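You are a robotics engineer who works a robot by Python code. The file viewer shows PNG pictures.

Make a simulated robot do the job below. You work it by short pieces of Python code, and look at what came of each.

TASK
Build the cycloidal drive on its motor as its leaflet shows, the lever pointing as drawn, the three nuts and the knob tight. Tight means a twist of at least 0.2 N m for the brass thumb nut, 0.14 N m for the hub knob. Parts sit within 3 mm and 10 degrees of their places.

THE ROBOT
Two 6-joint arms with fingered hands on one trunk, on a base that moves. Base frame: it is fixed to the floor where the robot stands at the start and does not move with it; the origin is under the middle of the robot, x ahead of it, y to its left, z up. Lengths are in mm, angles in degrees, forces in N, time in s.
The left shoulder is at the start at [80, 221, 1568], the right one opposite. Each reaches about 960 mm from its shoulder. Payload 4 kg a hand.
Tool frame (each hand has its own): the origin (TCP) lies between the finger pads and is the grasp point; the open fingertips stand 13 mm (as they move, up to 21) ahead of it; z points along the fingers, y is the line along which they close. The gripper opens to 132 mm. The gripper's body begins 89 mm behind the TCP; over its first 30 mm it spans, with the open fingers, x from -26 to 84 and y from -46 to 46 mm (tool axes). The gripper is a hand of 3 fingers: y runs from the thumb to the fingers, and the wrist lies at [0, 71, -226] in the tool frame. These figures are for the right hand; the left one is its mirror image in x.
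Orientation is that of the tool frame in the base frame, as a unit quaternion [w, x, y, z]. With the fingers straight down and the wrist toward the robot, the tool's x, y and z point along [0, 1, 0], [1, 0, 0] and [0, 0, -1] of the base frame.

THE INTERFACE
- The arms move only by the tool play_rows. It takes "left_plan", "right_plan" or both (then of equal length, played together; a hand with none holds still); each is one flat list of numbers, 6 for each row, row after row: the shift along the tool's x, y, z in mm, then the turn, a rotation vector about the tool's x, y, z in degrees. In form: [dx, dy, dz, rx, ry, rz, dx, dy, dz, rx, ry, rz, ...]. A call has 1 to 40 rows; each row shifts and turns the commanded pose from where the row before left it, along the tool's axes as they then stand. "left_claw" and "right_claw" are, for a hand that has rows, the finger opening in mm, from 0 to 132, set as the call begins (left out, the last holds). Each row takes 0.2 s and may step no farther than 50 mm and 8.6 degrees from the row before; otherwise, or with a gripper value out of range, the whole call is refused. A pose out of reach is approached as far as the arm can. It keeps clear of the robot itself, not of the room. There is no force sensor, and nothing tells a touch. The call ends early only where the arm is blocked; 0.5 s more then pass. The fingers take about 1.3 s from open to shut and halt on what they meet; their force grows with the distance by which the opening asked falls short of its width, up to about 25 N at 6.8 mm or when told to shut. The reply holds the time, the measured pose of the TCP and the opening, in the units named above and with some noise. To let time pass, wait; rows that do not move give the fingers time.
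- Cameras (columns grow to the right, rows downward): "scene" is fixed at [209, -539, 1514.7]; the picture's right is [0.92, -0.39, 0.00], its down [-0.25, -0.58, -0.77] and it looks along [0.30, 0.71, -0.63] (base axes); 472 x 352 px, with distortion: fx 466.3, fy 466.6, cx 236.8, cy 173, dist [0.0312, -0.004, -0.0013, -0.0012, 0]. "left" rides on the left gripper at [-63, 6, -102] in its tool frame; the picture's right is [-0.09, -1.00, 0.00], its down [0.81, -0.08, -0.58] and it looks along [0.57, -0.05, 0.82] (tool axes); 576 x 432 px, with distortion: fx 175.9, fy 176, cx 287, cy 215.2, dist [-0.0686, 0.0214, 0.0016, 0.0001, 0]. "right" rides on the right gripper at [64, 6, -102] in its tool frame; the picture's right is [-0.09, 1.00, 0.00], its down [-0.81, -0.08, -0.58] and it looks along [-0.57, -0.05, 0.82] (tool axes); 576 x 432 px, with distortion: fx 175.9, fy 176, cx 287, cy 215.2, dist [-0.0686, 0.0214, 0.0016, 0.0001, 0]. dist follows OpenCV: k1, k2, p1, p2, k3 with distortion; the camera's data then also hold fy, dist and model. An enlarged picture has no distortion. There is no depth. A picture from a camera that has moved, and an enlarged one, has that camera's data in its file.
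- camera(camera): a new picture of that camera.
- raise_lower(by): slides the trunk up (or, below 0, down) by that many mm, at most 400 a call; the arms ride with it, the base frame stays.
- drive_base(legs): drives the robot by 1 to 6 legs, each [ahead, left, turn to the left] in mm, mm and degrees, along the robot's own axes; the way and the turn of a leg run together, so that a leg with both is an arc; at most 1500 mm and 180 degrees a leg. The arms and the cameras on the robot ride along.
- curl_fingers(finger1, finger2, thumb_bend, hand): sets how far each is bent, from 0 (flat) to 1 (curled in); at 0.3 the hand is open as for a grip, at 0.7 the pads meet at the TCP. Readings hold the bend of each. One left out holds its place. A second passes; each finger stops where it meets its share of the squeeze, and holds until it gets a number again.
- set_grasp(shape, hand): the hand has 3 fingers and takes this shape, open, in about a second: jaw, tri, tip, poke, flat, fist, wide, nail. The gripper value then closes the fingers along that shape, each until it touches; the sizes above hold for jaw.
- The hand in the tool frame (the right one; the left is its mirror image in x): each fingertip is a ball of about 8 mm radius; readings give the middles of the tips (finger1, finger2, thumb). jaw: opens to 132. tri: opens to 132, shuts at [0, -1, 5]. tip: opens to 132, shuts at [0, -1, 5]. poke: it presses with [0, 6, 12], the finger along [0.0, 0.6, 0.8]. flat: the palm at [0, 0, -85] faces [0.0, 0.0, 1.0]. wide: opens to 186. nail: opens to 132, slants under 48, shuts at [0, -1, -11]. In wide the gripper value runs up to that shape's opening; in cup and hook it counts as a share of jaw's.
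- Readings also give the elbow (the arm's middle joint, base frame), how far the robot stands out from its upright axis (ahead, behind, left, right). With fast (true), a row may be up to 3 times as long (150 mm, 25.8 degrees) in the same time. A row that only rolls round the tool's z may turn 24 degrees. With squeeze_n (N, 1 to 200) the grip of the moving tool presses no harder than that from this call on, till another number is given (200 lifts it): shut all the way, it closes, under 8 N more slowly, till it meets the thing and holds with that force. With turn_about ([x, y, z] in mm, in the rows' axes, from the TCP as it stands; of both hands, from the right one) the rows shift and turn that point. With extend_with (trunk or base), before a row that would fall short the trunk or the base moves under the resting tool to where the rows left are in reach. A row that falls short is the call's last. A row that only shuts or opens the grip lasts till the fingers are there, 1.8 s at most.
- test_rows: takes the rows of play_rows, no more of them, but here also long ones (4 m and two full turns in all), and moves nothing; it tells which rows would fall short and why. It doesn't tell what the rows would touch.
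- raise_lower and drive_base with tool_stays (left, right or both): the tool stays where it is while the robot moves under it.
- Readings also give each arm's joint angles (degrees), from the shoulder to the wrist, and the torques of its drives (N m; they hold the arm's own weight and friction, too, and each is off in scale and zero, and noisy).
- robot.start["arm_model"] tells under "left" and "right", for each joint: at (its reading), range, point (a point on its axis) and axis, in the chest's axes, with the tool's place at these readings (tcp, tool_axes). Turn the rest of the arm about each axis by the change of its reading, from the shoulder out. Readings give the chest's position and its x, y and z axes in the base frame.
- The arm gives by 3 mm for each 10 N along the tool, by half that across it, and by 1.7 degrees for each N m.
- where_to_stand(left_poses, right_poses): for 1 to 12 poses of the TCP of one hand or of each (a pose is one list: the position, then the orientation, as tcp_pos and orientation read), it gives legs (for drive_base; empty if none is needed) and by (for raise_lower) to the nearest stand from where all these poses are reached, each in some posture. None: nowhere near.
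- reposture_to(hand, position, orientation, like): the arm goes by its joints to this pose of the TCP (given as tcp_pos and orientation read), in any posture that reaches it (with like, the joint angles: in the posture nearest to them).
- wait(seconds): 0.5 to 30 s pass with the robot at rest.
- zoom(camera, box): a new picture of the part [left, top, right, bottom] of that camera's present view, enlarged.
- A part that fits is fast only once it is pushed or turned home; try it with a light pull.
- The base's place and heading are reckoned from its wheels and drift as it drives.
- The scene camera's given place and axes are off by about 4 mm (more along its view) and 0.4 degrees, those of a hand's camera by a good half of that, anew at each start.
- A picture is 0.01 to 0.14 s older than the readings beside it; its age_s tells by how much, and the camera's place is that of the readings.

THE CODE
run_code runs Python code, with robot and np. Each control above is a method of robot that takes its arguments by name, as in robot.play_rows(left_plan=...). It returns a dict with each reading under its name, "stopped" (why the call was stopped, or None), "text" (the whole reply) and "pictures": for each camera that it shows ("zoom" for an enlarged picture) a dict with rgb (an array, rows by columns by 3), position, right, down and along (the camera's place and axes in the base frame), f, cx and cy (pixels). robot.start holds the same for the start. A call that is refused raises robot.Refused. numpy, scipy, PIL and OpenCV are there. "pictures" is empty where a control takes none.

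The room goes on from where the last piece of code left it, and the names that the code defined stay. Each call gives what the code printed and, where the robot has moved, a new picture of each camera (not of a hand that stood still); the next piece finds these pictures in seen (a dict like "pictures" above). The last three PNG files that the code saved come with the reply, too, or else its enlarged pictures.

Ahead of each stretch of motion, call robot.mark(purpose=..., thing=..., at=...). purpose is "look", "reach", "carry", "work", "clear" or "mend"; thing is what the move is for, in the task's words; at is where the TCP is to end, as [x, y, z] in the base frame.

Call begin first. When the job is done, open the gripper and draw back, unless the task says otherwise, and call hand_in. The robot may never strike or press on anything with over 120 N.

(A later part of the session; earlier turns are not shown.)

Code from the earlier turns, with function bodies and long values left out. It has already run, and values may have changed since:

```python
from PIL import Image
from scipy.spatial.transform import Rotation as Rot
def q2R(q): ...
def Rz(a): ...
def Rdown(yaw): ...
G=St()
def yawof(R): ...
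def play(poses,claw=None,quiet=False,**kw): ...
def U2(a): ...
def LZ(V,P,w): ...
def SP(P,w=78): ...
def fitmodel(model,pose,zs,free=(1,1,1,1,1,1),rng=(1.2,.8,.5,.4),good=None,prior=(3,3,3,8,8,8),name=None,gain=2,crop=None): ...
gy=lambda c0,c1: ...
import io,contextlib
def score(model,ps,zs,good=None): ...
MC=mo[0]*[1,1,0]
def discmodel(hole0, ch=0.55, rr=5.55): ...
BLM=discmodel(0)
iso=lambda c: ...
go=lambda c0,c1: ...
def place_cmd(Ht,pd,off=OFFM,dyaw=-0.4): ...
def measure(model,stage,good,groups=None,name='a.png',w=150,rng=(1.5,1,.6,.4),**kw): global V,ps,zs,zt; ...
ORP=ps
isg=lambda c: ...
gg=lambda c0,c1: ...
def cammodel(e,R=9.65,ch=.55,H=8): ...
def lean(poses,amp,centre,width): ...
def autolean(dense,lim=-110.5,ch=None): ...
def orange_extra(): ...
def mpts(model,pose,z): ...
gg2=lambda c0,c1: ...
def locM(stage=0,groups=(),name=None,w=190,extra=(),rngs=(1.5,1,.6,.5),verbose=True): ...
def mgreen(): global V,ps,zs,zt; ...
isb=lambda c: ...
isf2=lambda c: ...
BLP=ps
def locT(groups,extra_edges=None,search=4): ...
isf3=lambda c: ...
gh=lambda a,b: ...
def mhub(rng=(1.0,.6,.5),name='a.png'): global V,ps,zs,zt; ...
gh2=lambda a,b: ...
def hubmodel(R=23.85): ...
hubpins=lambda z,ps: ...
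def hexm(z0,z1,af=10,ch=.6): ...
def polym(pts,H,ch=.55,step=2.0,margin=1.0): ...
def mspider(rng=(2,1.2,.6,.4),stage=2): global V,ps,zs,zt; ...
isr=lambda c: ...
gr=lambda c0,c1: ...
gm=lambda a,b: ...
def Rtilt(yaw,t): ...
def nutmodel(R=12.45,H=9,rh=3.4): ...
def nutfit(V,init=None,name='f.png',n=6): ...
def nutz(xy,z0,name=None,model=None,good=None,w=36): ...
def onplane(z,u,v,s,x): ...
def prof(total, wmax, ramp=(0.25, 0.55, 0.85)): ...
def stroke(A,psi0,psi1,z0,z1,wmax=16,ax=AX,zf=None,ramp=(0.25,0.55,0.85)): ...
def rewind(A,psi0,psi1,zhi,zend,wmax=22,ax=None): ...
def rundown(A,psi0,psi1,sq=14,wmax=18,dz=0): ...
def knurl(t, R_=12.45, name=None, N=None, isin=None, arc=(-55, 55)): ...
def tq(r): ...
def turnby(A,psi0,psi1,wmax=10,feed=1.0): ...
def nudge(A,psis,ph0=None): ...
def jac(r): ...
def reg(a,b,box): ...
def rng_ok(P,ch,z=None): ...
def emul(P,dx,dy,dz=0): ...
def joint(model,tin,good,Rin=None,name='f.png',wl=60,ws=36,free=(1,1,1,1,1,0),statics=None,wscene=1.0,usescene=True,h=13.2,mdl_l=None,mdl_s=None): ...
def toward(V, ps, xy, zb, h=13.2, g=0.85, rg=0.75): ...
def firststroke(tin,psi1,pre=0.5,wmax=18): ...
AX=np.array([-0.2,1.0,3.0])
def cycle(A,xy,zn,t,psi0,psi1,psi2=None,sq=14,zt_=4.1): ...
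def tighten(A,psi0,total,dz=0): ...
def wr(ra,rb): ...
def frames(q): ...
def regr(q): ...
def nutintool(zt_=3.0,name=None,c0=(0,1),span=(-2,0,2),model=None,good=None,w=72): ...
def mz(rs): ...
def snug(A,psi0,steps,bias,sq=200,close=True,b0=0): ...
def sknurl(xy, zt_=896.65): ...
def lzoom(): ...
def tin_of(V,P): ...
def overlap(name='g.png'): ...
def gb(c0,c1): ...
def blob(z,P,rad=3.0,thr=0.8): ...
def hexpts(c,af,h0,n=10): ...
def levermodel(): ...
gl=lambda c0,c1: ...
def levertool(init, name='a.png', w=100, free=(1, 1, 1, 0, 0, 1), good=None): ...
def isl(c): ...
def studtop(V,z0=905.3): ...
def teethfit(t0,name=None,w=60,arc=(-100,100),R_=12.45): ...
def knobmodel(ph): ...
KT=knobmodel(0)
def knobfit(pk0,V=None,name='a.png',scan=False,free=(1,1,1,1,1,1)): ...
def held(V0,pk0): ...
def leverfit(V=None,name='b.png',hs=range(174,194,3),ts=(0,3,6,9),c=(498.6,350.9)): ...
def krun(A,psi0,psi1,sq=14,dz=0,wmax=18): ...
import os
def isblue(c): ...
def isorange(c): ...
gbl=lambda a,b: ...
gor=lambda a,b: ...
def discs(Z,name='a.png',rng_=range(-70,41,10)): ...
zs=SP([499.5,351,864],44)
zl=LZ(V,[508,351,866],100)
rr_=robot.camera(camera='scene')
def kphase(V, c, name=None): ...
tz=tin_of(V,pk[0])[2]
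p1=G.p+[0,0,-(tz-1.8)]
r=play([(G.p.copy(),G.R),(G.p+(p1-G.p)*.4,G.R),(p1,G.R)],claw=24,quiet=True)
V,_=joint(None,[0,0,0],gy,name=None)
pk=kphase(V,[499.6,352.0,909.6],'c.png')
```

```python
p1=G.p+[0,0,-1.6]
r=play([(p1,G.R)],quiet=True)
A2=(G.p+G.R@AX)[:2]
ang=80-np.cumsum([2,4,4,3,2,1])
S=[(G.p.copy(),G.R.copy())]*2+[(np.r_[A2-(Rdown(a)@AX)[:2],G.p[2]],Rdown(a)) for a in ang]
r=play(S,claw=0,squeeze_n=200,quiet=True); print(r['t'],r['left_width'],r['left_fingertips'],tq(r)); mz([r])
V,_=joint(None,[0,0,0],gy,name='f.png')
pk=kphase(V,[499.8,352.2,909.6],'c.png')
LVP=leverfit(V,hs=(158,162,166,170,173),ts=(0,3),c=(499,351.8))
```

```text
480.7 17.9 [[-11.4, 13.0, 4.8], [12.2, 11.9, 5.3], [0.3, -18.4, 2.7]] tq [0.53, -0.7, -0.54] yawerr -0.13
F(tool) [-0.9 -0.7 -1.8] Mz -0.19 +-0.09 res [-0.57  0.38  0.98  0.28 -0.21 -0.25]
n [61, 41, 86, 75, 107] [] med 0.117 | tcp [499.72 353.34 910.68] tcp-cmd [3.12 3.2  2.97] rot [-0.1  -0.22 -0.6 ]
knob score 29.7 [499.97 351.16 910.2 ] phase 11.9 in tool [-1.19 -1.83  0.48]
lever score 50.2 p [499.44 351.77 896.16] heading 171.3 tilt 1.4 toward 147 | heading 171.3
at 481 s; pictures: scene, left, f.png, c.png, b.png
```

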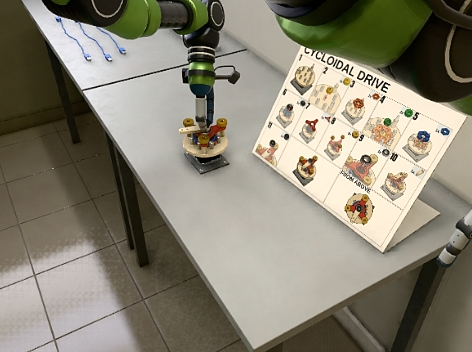

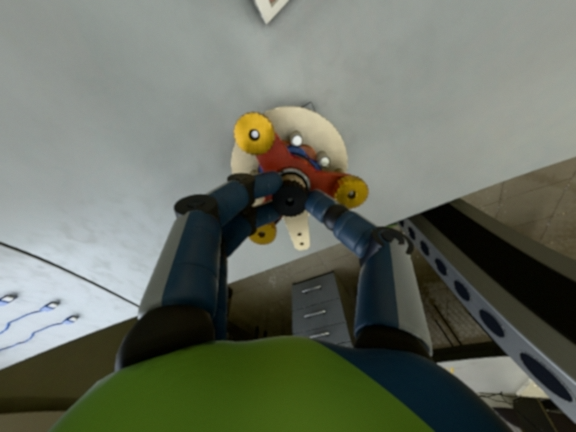

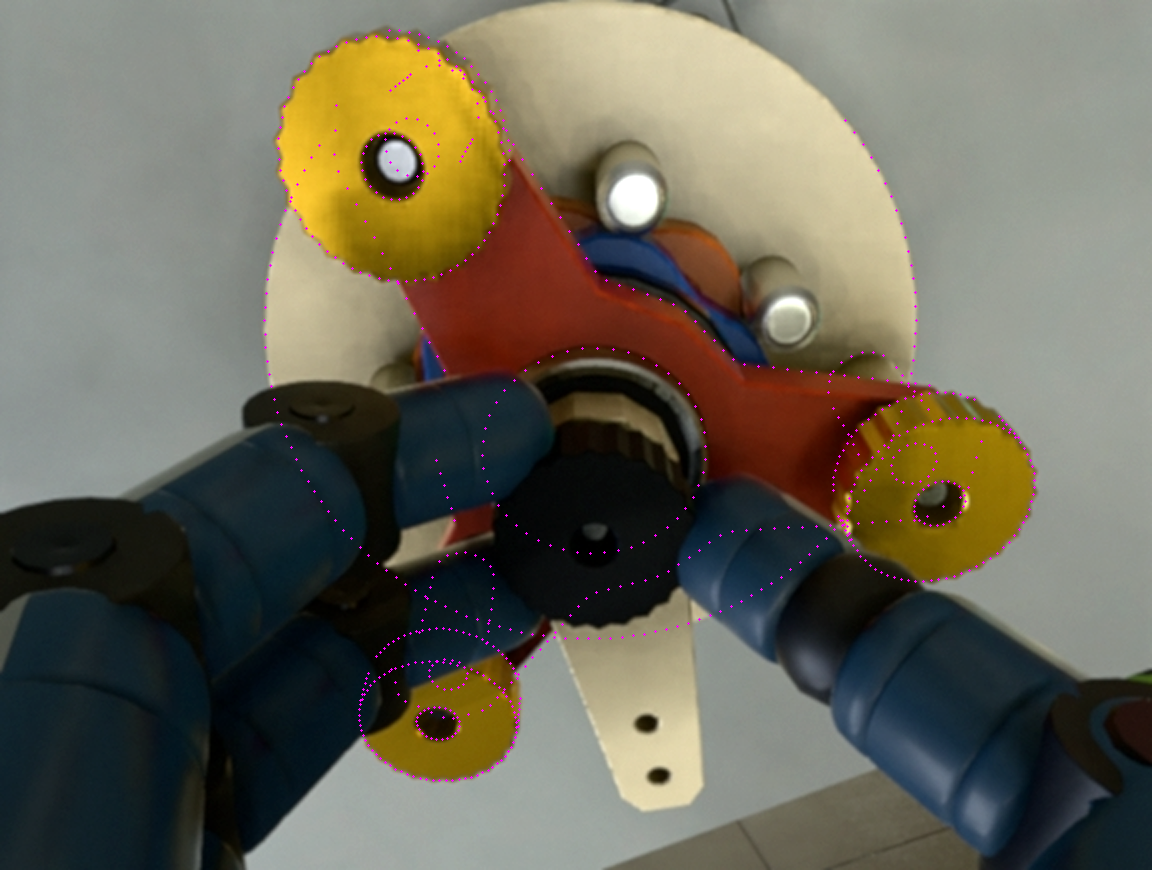

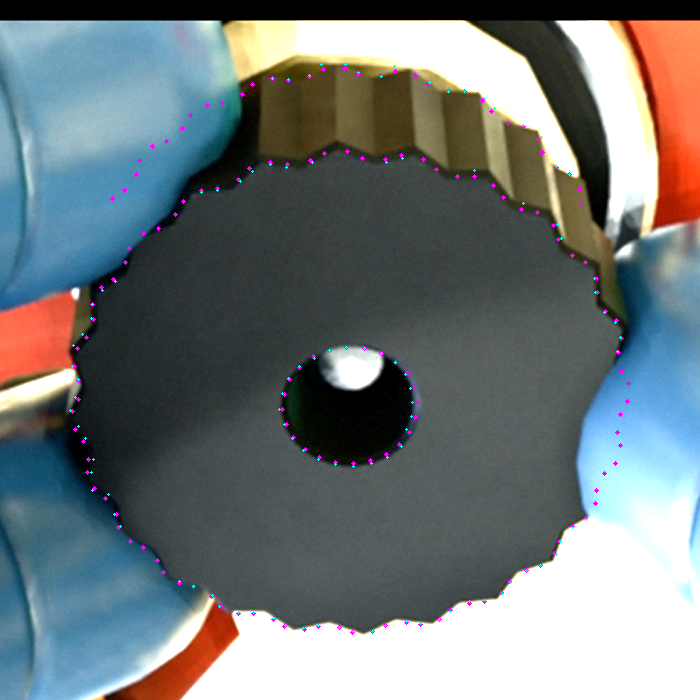

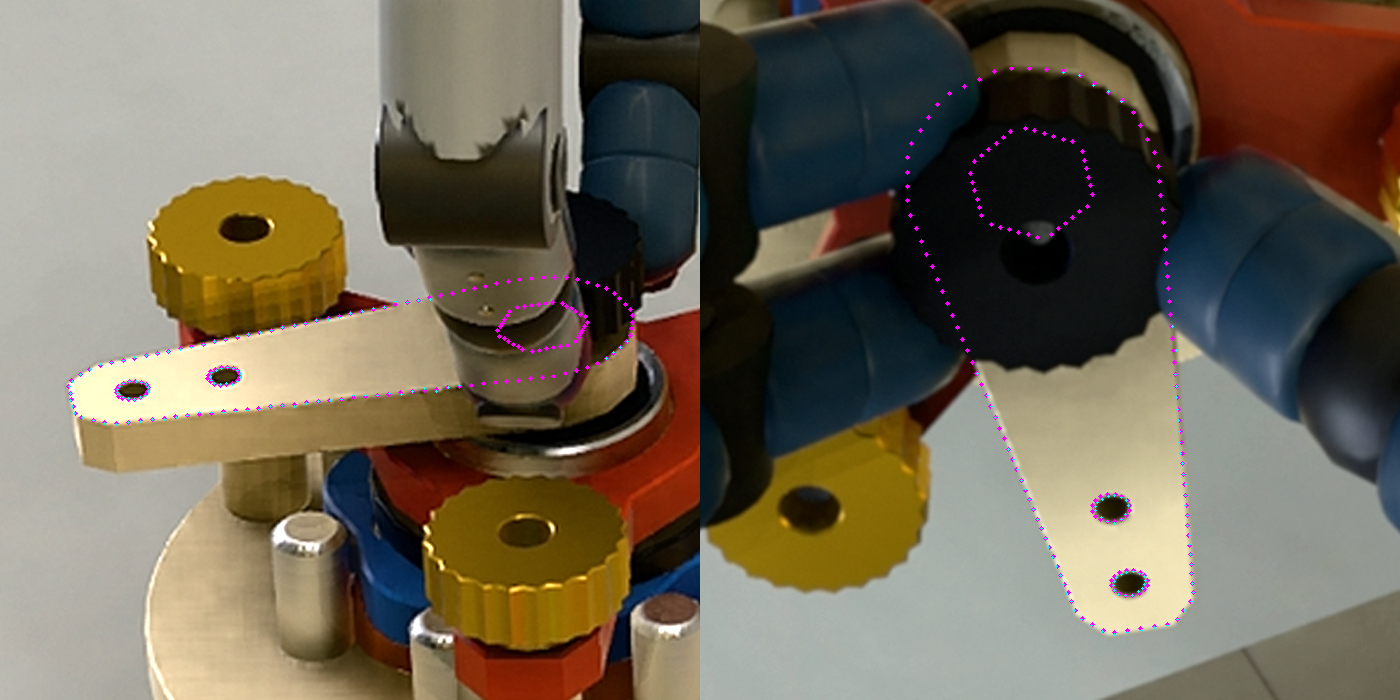

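```python
ang=64-np.cumsum([1.5,2.5,2,1])
S=[(np.r_[A2-(Rdown(a)@AX)[:2],G.p[2]],Rdown(a)) for a in ang]
r=play(S,quiet=True); print(r['t'],r['left_width'],r['left_fingertips'],tq(r)); mz([r])
V,_=joint(None,[0,0,0],gy,name=None)
pk=kphase(V,[499.8,351.5,909.6],'c.png')
LVP=leverfit(V,hs=(162,166,170,173),ts=(0,3),c=(499,351.8))
```

```text
482.5 17.8 [[-11.4, 13.0, 4.8], [12.1, 11.2, 5.4], [0.3, -18.4, 2.7]] tq [0.41, -1.31, -0.44] yawerr -0.24
F(tool) [-0.1 -2.6 -3.1] Mz -0.21 +-0.09 res [-0.93 -0.46  0.6   0.19 -0.79 -0.15]
n [45, 41, 99, 88, 115] [] med 0.114 | tcp [499.46 353.36 910.63] tcp-cmd [2.95 3.13 2.92] rot [-0.03 -0.27 -0.6 ]
knob score 29.5 [499.53 350.96 909.82] phase 6.2 in tool [-1.37 -1.96  0.82]
lever score 47.8 p [499.51 351.39 896.25] heading 169.1 tilt 2.0 toward 156 | heading 169.1
at 483 s; pictures: scene, left, c.png, b.png
```

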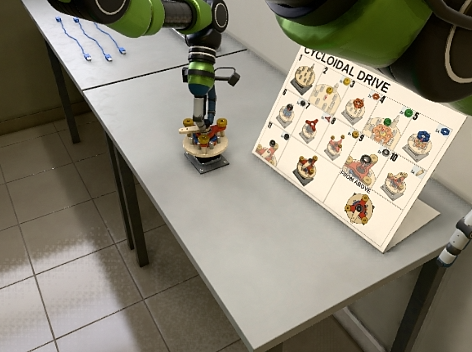

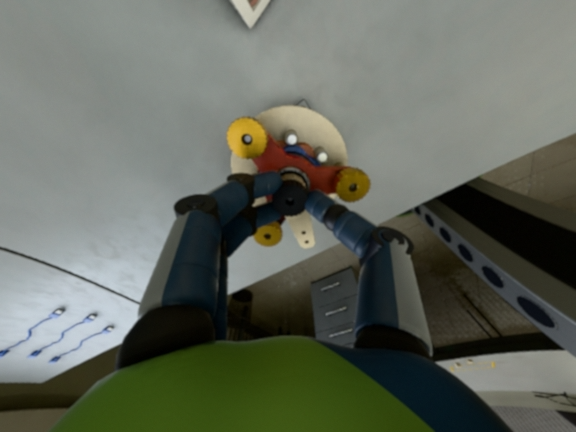

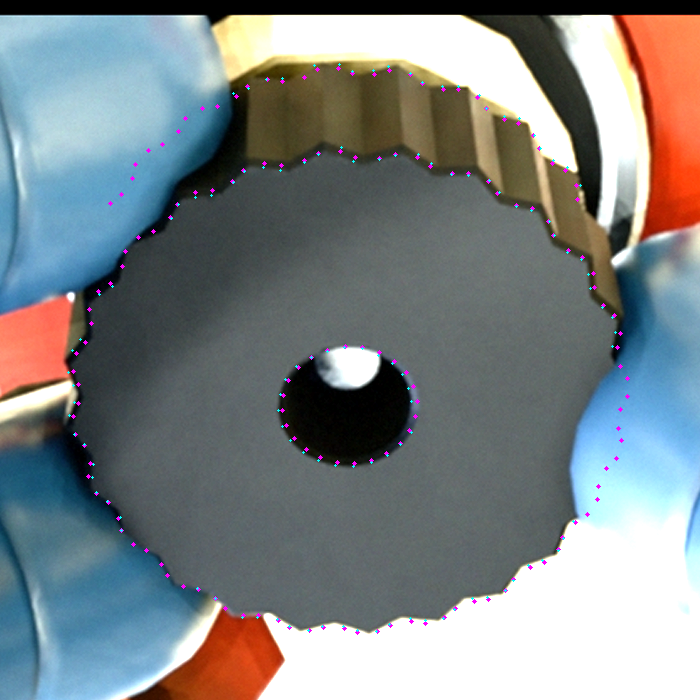

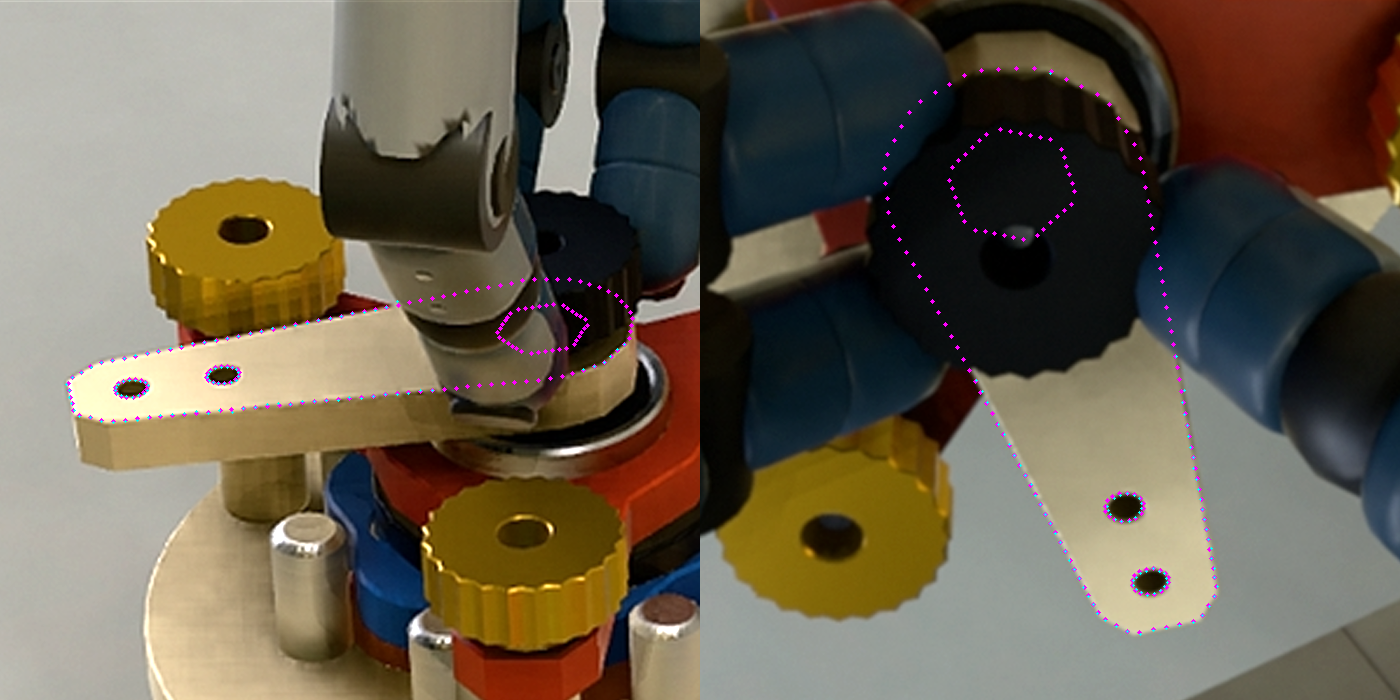

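```python
z=SP([491,340,896],20); Image.fromarray(np.clip((z['rgb']/255.)**0.7*255,0,255).astype(np.uint8)).resize((1180,880),Image.LANCZOS).save('s.png')
zs=SP([499.5,351,864],44); zl=LZ(V,[512,342,866],100)
DB,DO=discs([zs,zl])
for L in G.log:
    r_=L['r']
    if 150<r_['t']<372 and r_['left_width']<21 and L['p'][2]>890: print(r_['t'],r_['left_width'],L['p'].round(0),round(yawof(L['R'])),r_['left_joint torques'][6],'yawerr %.2f'%np.degrees(Rot.from_matrix(q2R(r_['left_orientation'])@L['R'].T).as_rotvec())[2])
```

```text
blue 5.5 [497.95 352.18 869.5 ] turned -10.5 ecc 1.78 at 151 (was 103)
blue 5.2 [498.06 352.08 869.5 ] turned -11.2 ecc 1.63 at 152 (was 103)
blue 5.1 [497.76 352.56 869.5 ] turned -10.1 ecc 2.14 at 144 (was 103)
orange 5.3 [500.66 350.35 861.42] turned -9.6 ecc 1.51 at -40 (was -84)
orange 5.1 [500.65 350.42 861.42] turned -9.8 ecc 1.46 at -38 (was -84)
orange 5.0 [500.69 350.36 861.42] turned -9.5 ecc 1.52 at -38 (was -84)
152.2 19.8 [545. 358. 904.] -135 -0.17 yawerr -0.43
162.5 18.2 [543. 357. 902.] 15 -0.12 yawerr -0.78
164.9 18.0 [544. 358. 901.] -53 -0.04 yawerr -0.67
166.5 18.3 [545. 358. 902.] -90 0.03 yawerr -0.57
168.1 18.3 [545. 358. 902.] -131 -0.11 yawerr -0.22
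176.0 18.9 [544. 356. 902.] 136 -0.28 yawerr -0.32
177.8 18.5 [544. 356. 902.] 83 -0.35 yawerr -0.57
180.1 19.0 [543. 357. 902.] 16 -0.32 yawerr 0.19
181.1 19.0 [543. 358. 902.] 6 -0.43 yawerr 0.25
182.0 18.7 [543. 358. 902.] -6 -0.3 yawerr 0.18
183.4 18.7 [543. 358. 902.] -29 -0.65 yawerr 0.19
187.5 19.7 [542. 357. 901.] -41 -0.32 yawerr 0.03
188.8 19.9 [542. 357. 901.] -60 -0.52 yawerr 0.27
207.3 19.2 [471. 389. 914.] -151 -0.27 yawerr -0.34
208.1 19.3 [469. 389. 913.] -151 -0.32 yawerr -0.49
209.4 19.3 [468. 389. 908.] -151 -0.4 yawerr -0.43
210.8 19.3 [469. 389. 902.] -151 -0.36 yawerr -0.49
216.3 19.5 [469. 388. 901.] -131 -0.04 yawerr -0.33
227.3 19.5 [469. 388. 902.] -131 -0.2 yawerr -0.22
238.3 19.1 [469. 388. 901.] -131 -0.25 yawerr -0.47
249.3 19.4 [469. 388. 899.] -131 -0.46 yawerr -0.33
258.9 19.8 [467. 388. 898.] 15 -0.7 yawerr 0.02
260.3 19.6 [467. 388. 898.] -5 -0.55 yawerr 0.06
261.2 19.6 [467. 388. 898.] -17 -0.67 yawerr -0.09
265.9 20.4 [467. 387. 904.] -30 -0.39 yawerr -0.41
281.0 19.0 [480. 307. 914.] -160 -0.27 yawerr -0.63
282.3 19.0 [480. 307. 906.] -160 -0.35 yawerr -0.53
283.6 19.0 [482. 307. 903.] -160 -0.27 yawerr -0.63
289.6 18.9 [480. 307. 898.] -140 -0.44 yawerr -0.41
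300.6 18.4 [480. 307. 899.] -140 -0.18 yawerr -0.82
312.6 17.3 [480. 307. 897.] -140 -0.35 yawerr -0.57
324.1 16.7 [480. 307. 894.] -140 -0.15 yawerr -0.82
333.8 16.7 [478. 307. 900.] -18 -0.67 yawerr 0.02
334.9 16.3 [479. 308. 900.] -31 -0.66 yawerr -0.28
339.4 19.5 [477. 306. 900.] -44 -0.97 yawerr -0.20
340.4 18.5 [475. 305. 900.] -57 -0.75 yawerr -0.01
347.4 18.1 [542. 358. 897.] -76 -0.31 yawerr -0.67
348.3 18.1 [542. 358. 897.] -76 -0.23 yawerr -0.67
349.3 16.7 [541. 358. 897.] -89 -0.38 yawerr 0.03
350.5 16.6 [540. 358. 897.] -99 -0.42 yawerr -0.29
359.2 17.5 [466. 383. 898.] 32 -0.45 yawerr -0.41
360.2 16.9 [466. 385. 898.] 22 -0.23 yawerr 0.02
361.2 16.9 [465. 386. 898.] 11 -0.09 yawerr 0.28
371.1 18.1 [481. 308. 898.] 152 -0.64 yawerr -0.41
at 483 s; pictures: s.png, a.png, b.png
```

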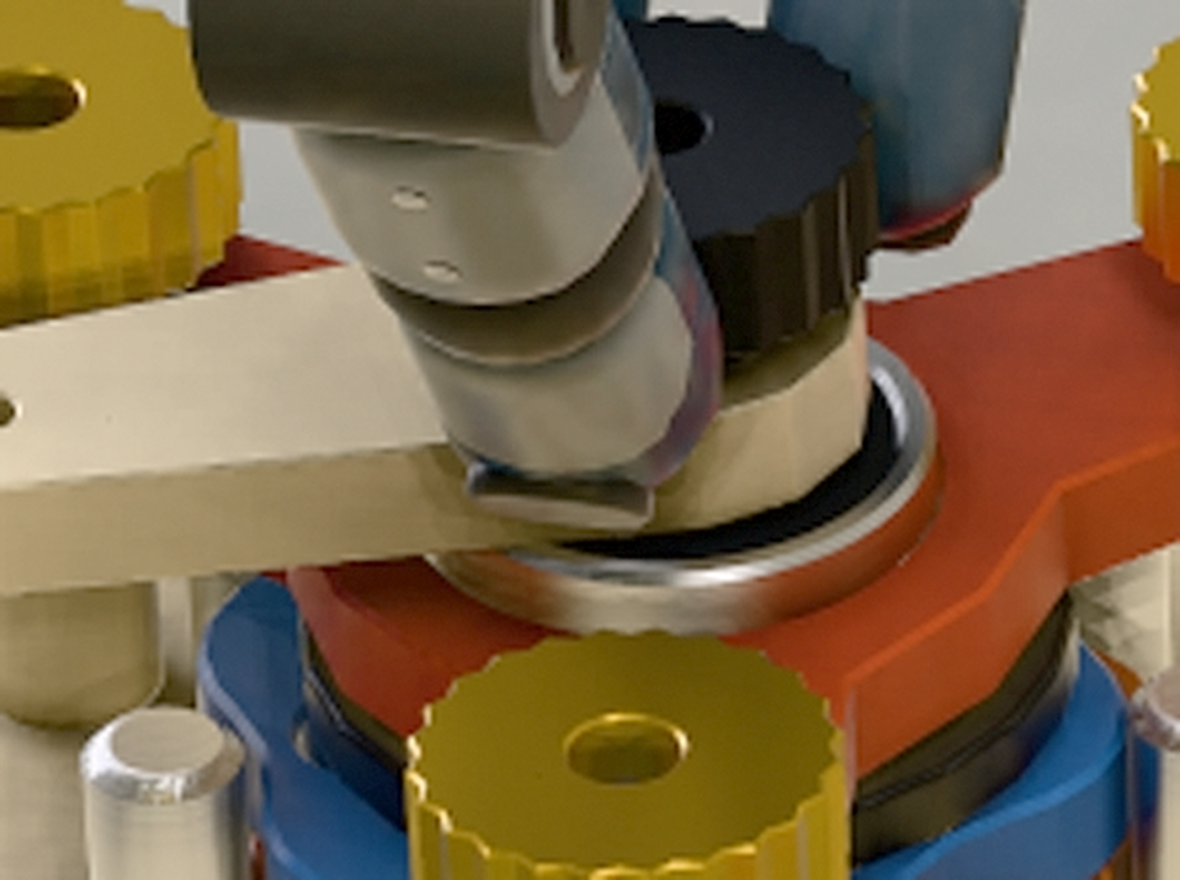

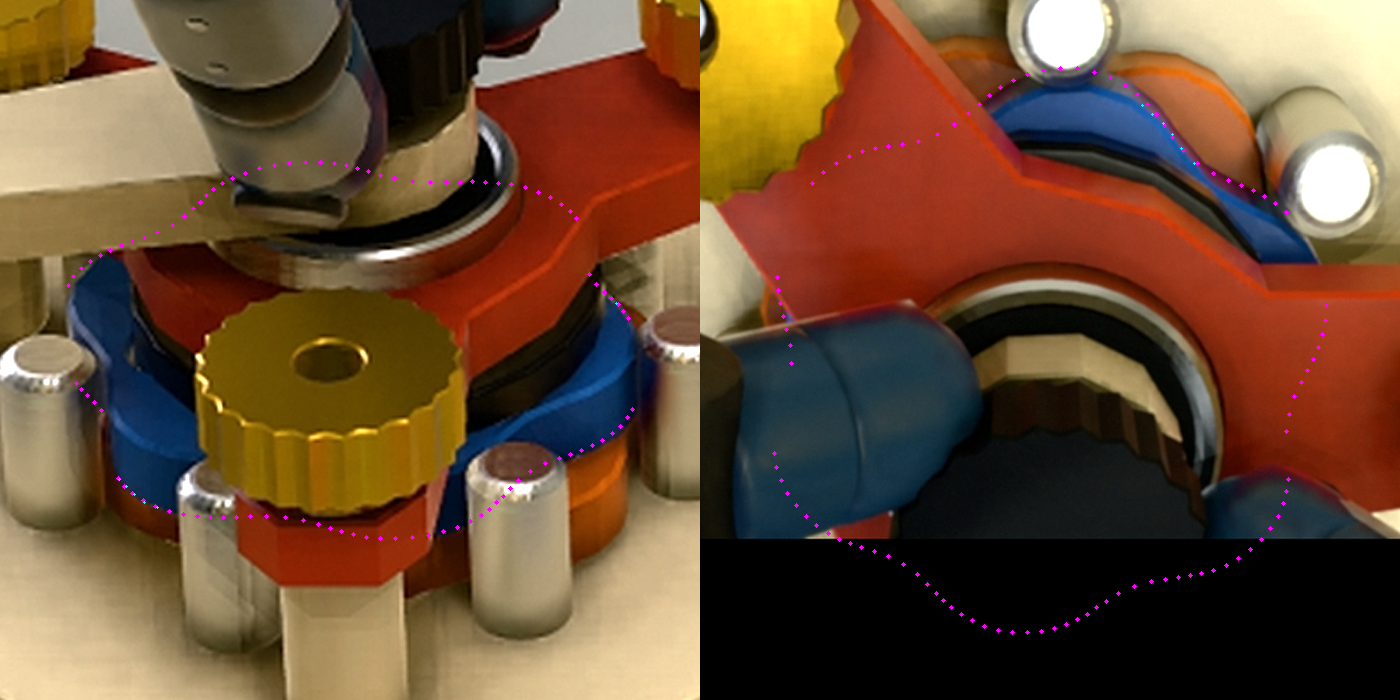

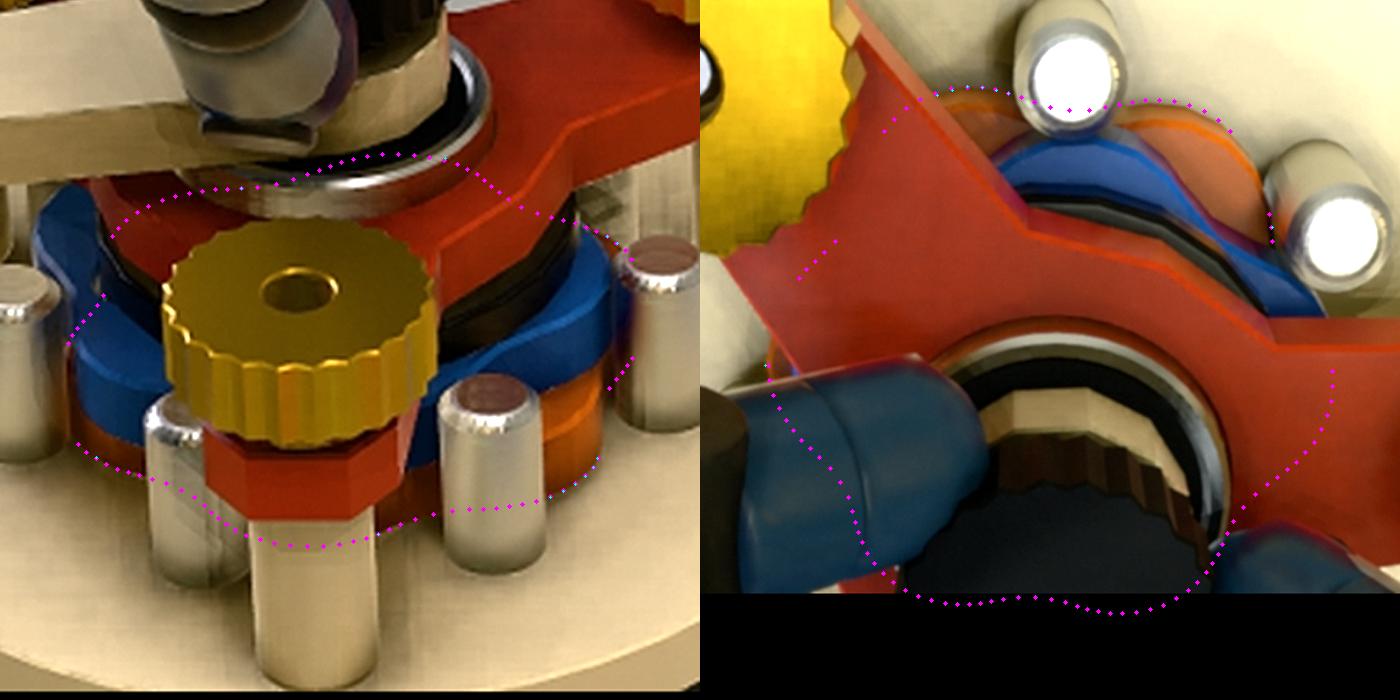

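```python
AXK=np.array([-0.3,-0.5,1.5]); A3=np.array([499.55,351.35])-[2.9,2.6]
z0=G.p[2]
S=[(G.p.copy(),G.R.copy())]+[(np.r_[A3-(Rdown(a)@AXK)[:2],z0+0.1],Rdown(a)) for a in (60,67,74,77)]
print(S[-1][0]-G.p)
r=play(S,claw=25,quiet=True); print(r['t'],r['left_width'],tq(r)); mz([r])
V,_=joint(None,[0,0,0],gy,name=None)
pk=kphase(V,[499.6,351.3,909.5],'c.png')
LVP=leverfit(V,hs=(166,170,173),ts=(0,3),c=(499,351.5))
```

```text
[-0.04 -0.92  0.1 ]
484.7 20.9 tq [0.43, -0.42, -0.22] yawerr -0.78
F(tool) [-0.3 -0.1 -1.4] Mz 0.11 +-0.09 res [-0.18  0.25  1.47  0.13 -0.    0.07]
n [72, 28, 82, 45, 67] [] med 0.115 | tcp [498.44 351.27 911.09] tcp-cmd [1.97 1.97 3.27] rot [ 0.02 -0.18 -1.08]
knob score 34.6 [500.09 350.89 910.39] phase 6.6 in tool [-1.69  0.03  0.71]
lever score 8.9 p [498.76 350.4  896.05] heading 170.5 tilt 7.3 toward 107 | heading 170.5
at 485 s; pictures: scene, left, c.png, b.png
```

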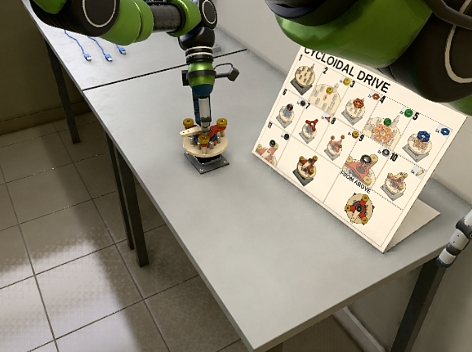

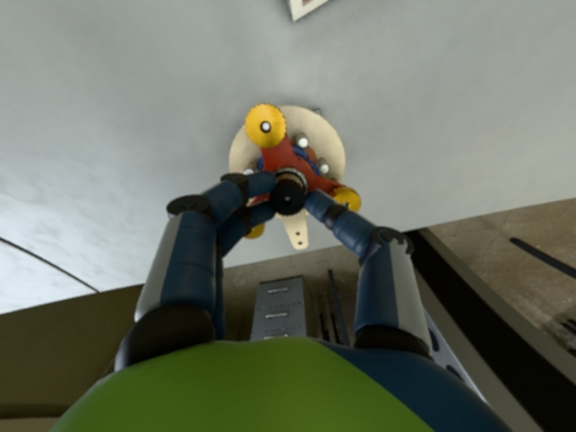

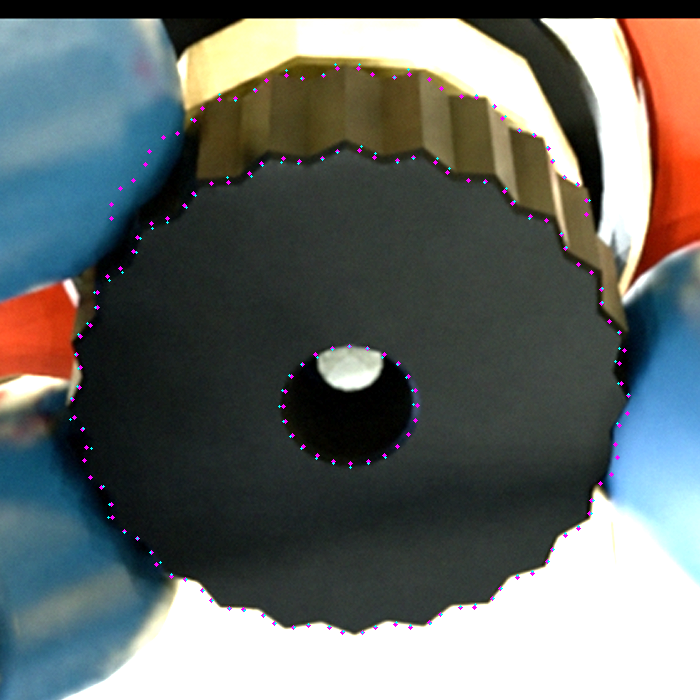

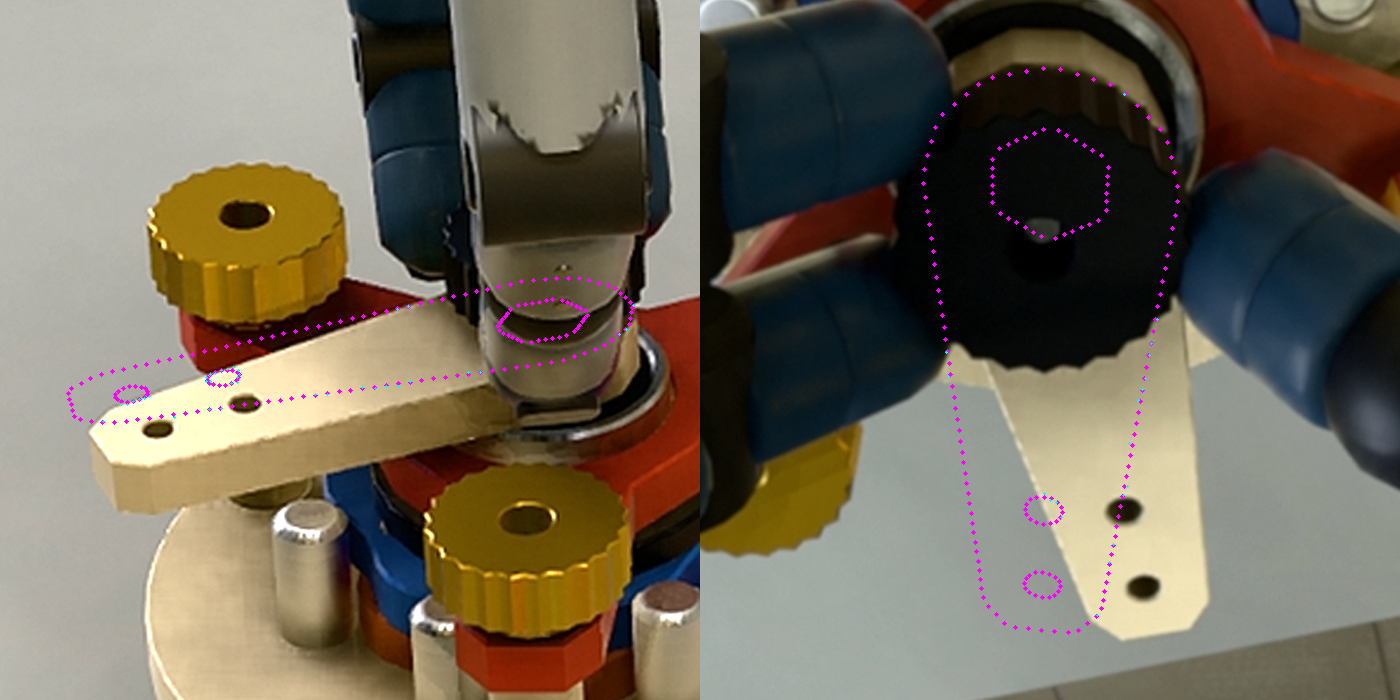

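```python
LVP=leverfit(V,hs=(180,183,186,189),ts=(0,3),c=(499,351.0))
zs=SP([499.5,351,864],44); zl=LZ(V,[510,346,866],100)
DB,DO=discs([zs,zl])
print(G.last['left_fingertips'],G.last['left_bend'])
```

```text
lever score 49.1 p [499.28 351.35 896.01] heading -176.0 tilt 1.2 toward -177 | heading 184.0
blue 5.8 [498.25 353.02 869.5 ] turned -5.3 ecc 2.11 at 126 (was 103)
blue 5.8 [498.21 353.03 869.5 ] turned -5.3 ecc 2.15 at 127 (was 103)
blue 5.3 [498.36 353.07 869.5 ] turned -5.7 ecc 2.09 at 123 (was 103)
orange 6.9 [500.6  349.41 861.42] turned -1.6 ecc 2.19 at -60 (was -84)
orange 6.6 [500.64 349.45 861.42] turned -1.9 ecc 2.18 at -58 (was -84)
orange 6.5 [500.58 349.43 861.42] turned -1.7 ecc 2.17 at -60 (was -84)
[[-11.4, 16.9, 5.3], [12.4, 16.1, 5.3], [0.3, -18.4, 2.7]] [0.64, 0.65, 0.63]
at 485 s; pictures: a.png, b.png
```

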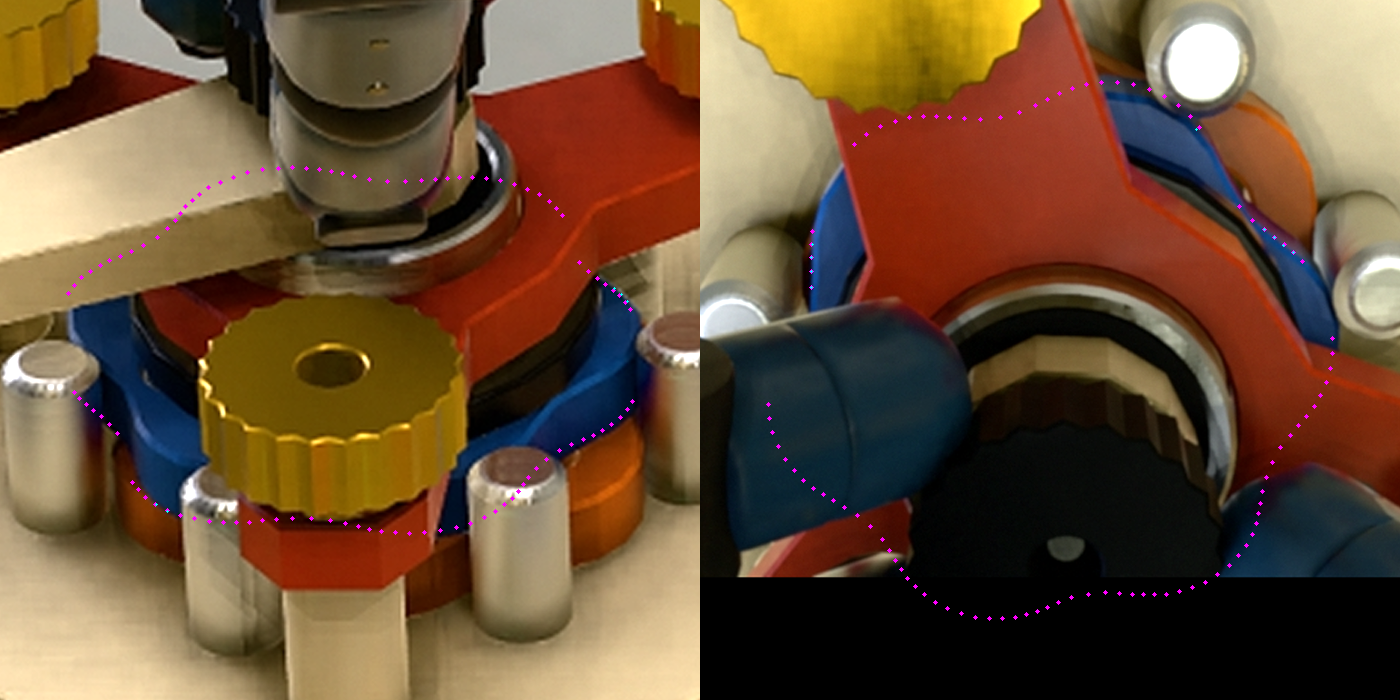

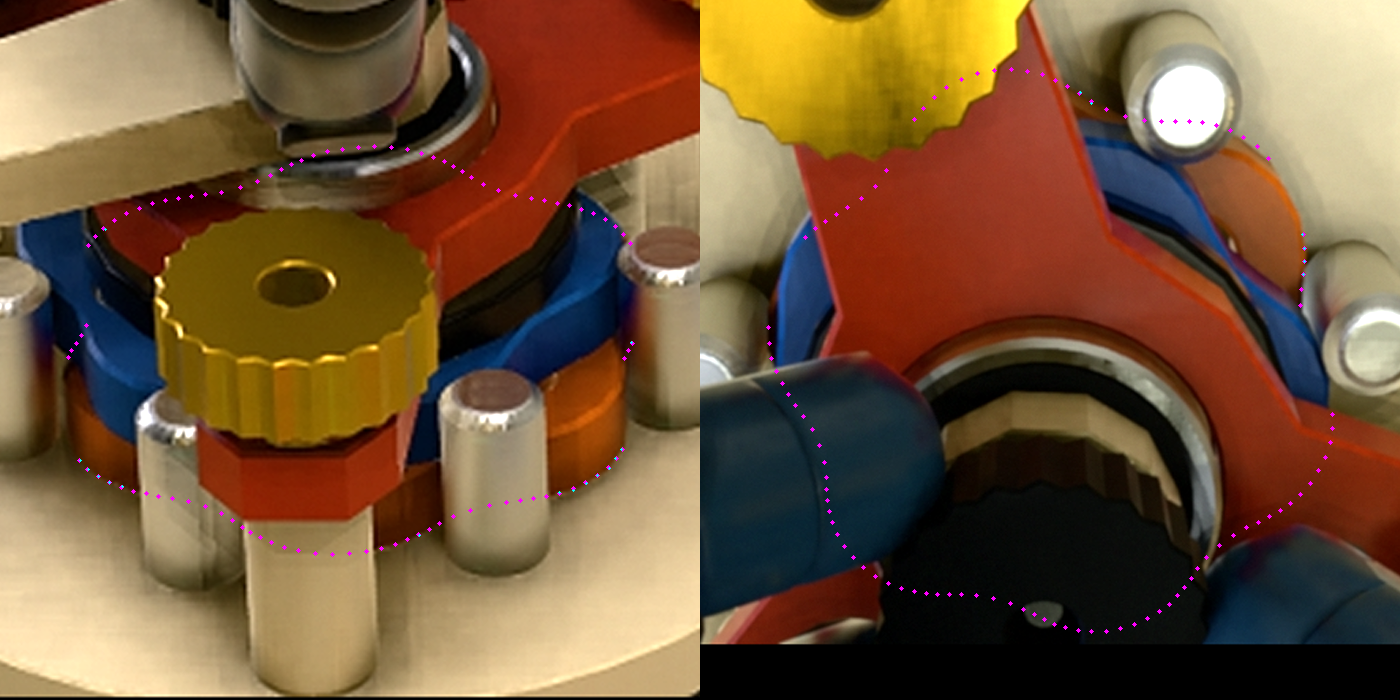

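```python
A3=A3+[0.6,0.2]
z0=G.p[2]
S=[(G.p.copy(),G.R.copy())]+[(np.r_[A3-(Rdown(a)@AXK)[:2],z0+0.1],Rdown(a)) for a in (80,86,90.5,92)]
r=play(S,claw=30,quiet=True); print(r['t'],r['left_width'],tq(r)); mz([r])
V,_=joint(None,[0,0,0],gy,name=None)
pk=kphase(V,[499.6,351.1,909.5],'c.png')
LVP=leverfit(V,hs=(180,183,186,189),ts=(0,3),c=(499,351.2))
```

```text
486.4 29.8 tq [0.34, -0.17, -0.26] yawerr -0.62
F(tool) [-0.3  0.7 -0.6] Mz 0.08 +-0.09 res [ 0.35  0.66  0.34 -0.01  0.15  0.03]
n [75, 25, 60, 28, 19] [] med 0.095 | tcp [498.7  351.15 911.06] tcp-cmd [1.76 1.71 3.14] rot [-0.08  0.03 -0.81]
knob score 36.5 [500.78 351.4  910.55] phase 5.9 in tool [-2.09  0.21  0.51]
lever score 49.7 p [499.78 351.4  896.07] heading -177.1 tilt 1.7 toward 177 | heading 182.9
at 487 s; pictures: scene, left, c.png, b.png
```

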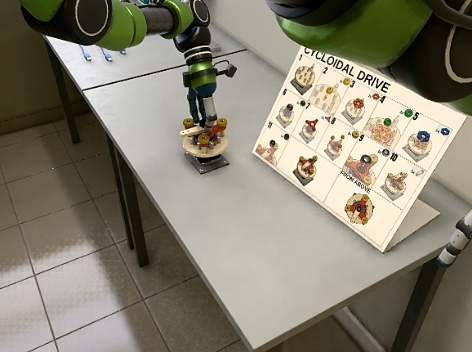

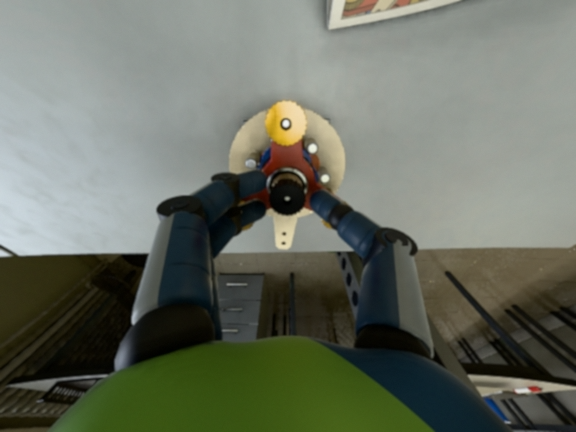

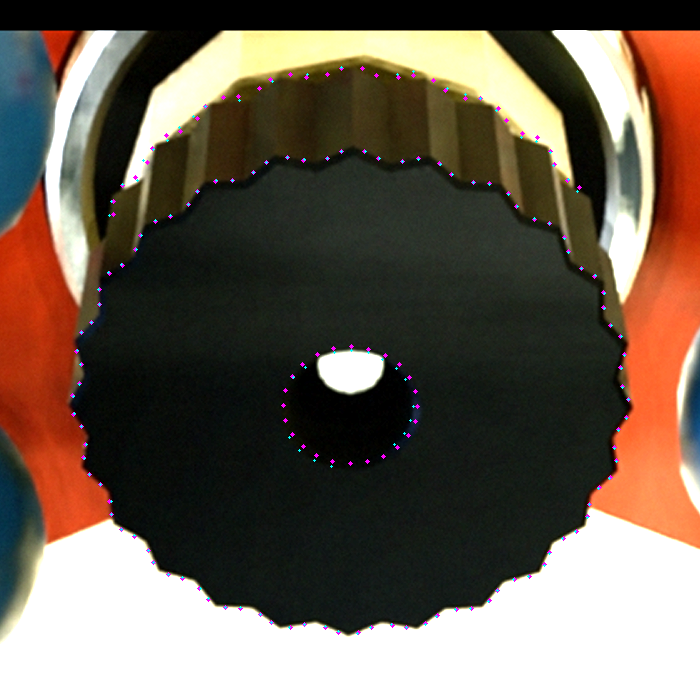

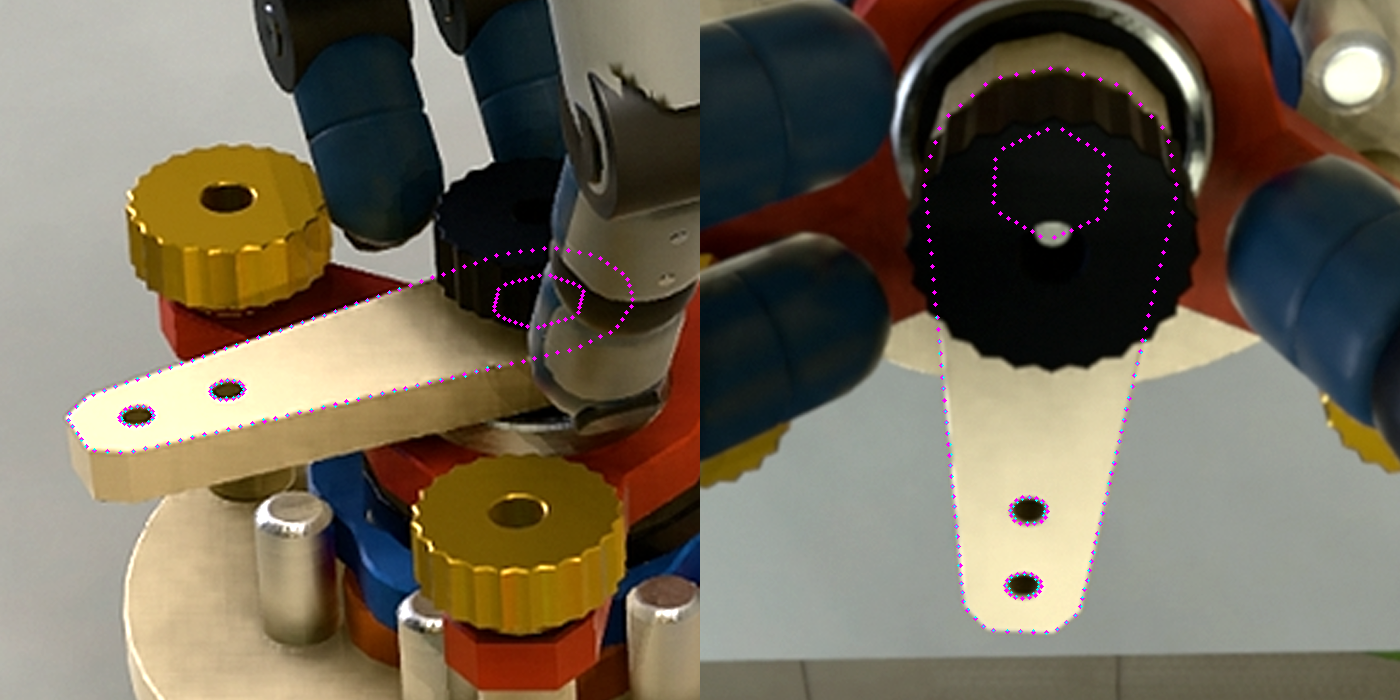

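```python
A3=A3+[0.7,0.0]; z0=G.p[2]
def kpose(a): return (np.r_[A3-(Rdown(a)@AXK)[:2],z0],Rdown(a))
S=[kpose(92)]*2+[kpose(a) for a in 92-np.cumsum([2,4,5,5,4,2.5,1.5])]
r=play(S,claw=0,squeeze_n=200,quiet=True); print(r['t'],r['left_width'],r['left_fingertips'],tq(r)); mz([r])
V,_=joint(None,[0,0,0],gy,name=None)
pk=kphase(V,[499.8,351.3,909.5],'c.png')
LVP=leverfit(V,hs=(158,162,166,170,174),ts=(0,3),c=(499,351.5))
def KL(): return (np.degrees(np.arctan2(pk[1][1,0],pk[1][0,0]))-np.degrees(np.arctan2(LVP[1][1,0],LVP[1][0,0])))%15
print('knob minus lever',KL())
```

```text
489.2 16.8 [[-11.9, 16.6, 5.7], [11.9, 12.2, 4.9], [0.2, -16.2, 3.3]] tq [0.43, 0.36, -0.52] yawerr -0.49
F(tool) [-2.4  3.1 -0.6] Mz -0.02 +-0.09 res [-0.17  2.82  1.81  0.17  0.83 -0.23]
n [67, 38, 89, 59, 95] [] med 0.116 | tcp [498.48 351.11 910.98] tcp-cmd [0.62 1.58 3.06] rot [-0.08  0.25 -0.71]
knob score 30.6 [501.91 351.18 912.02] phase 12.1 in tool [-3.13  1.38 -1.05]
lever score 49.7 p [500.25 351.7  896.74] heading 175.8 tilt 1.4 toward 88 | heading 175.8
knob minus lever 1.336983757881427
at 489 s; pictures: scene, left, c.png, b.png
```

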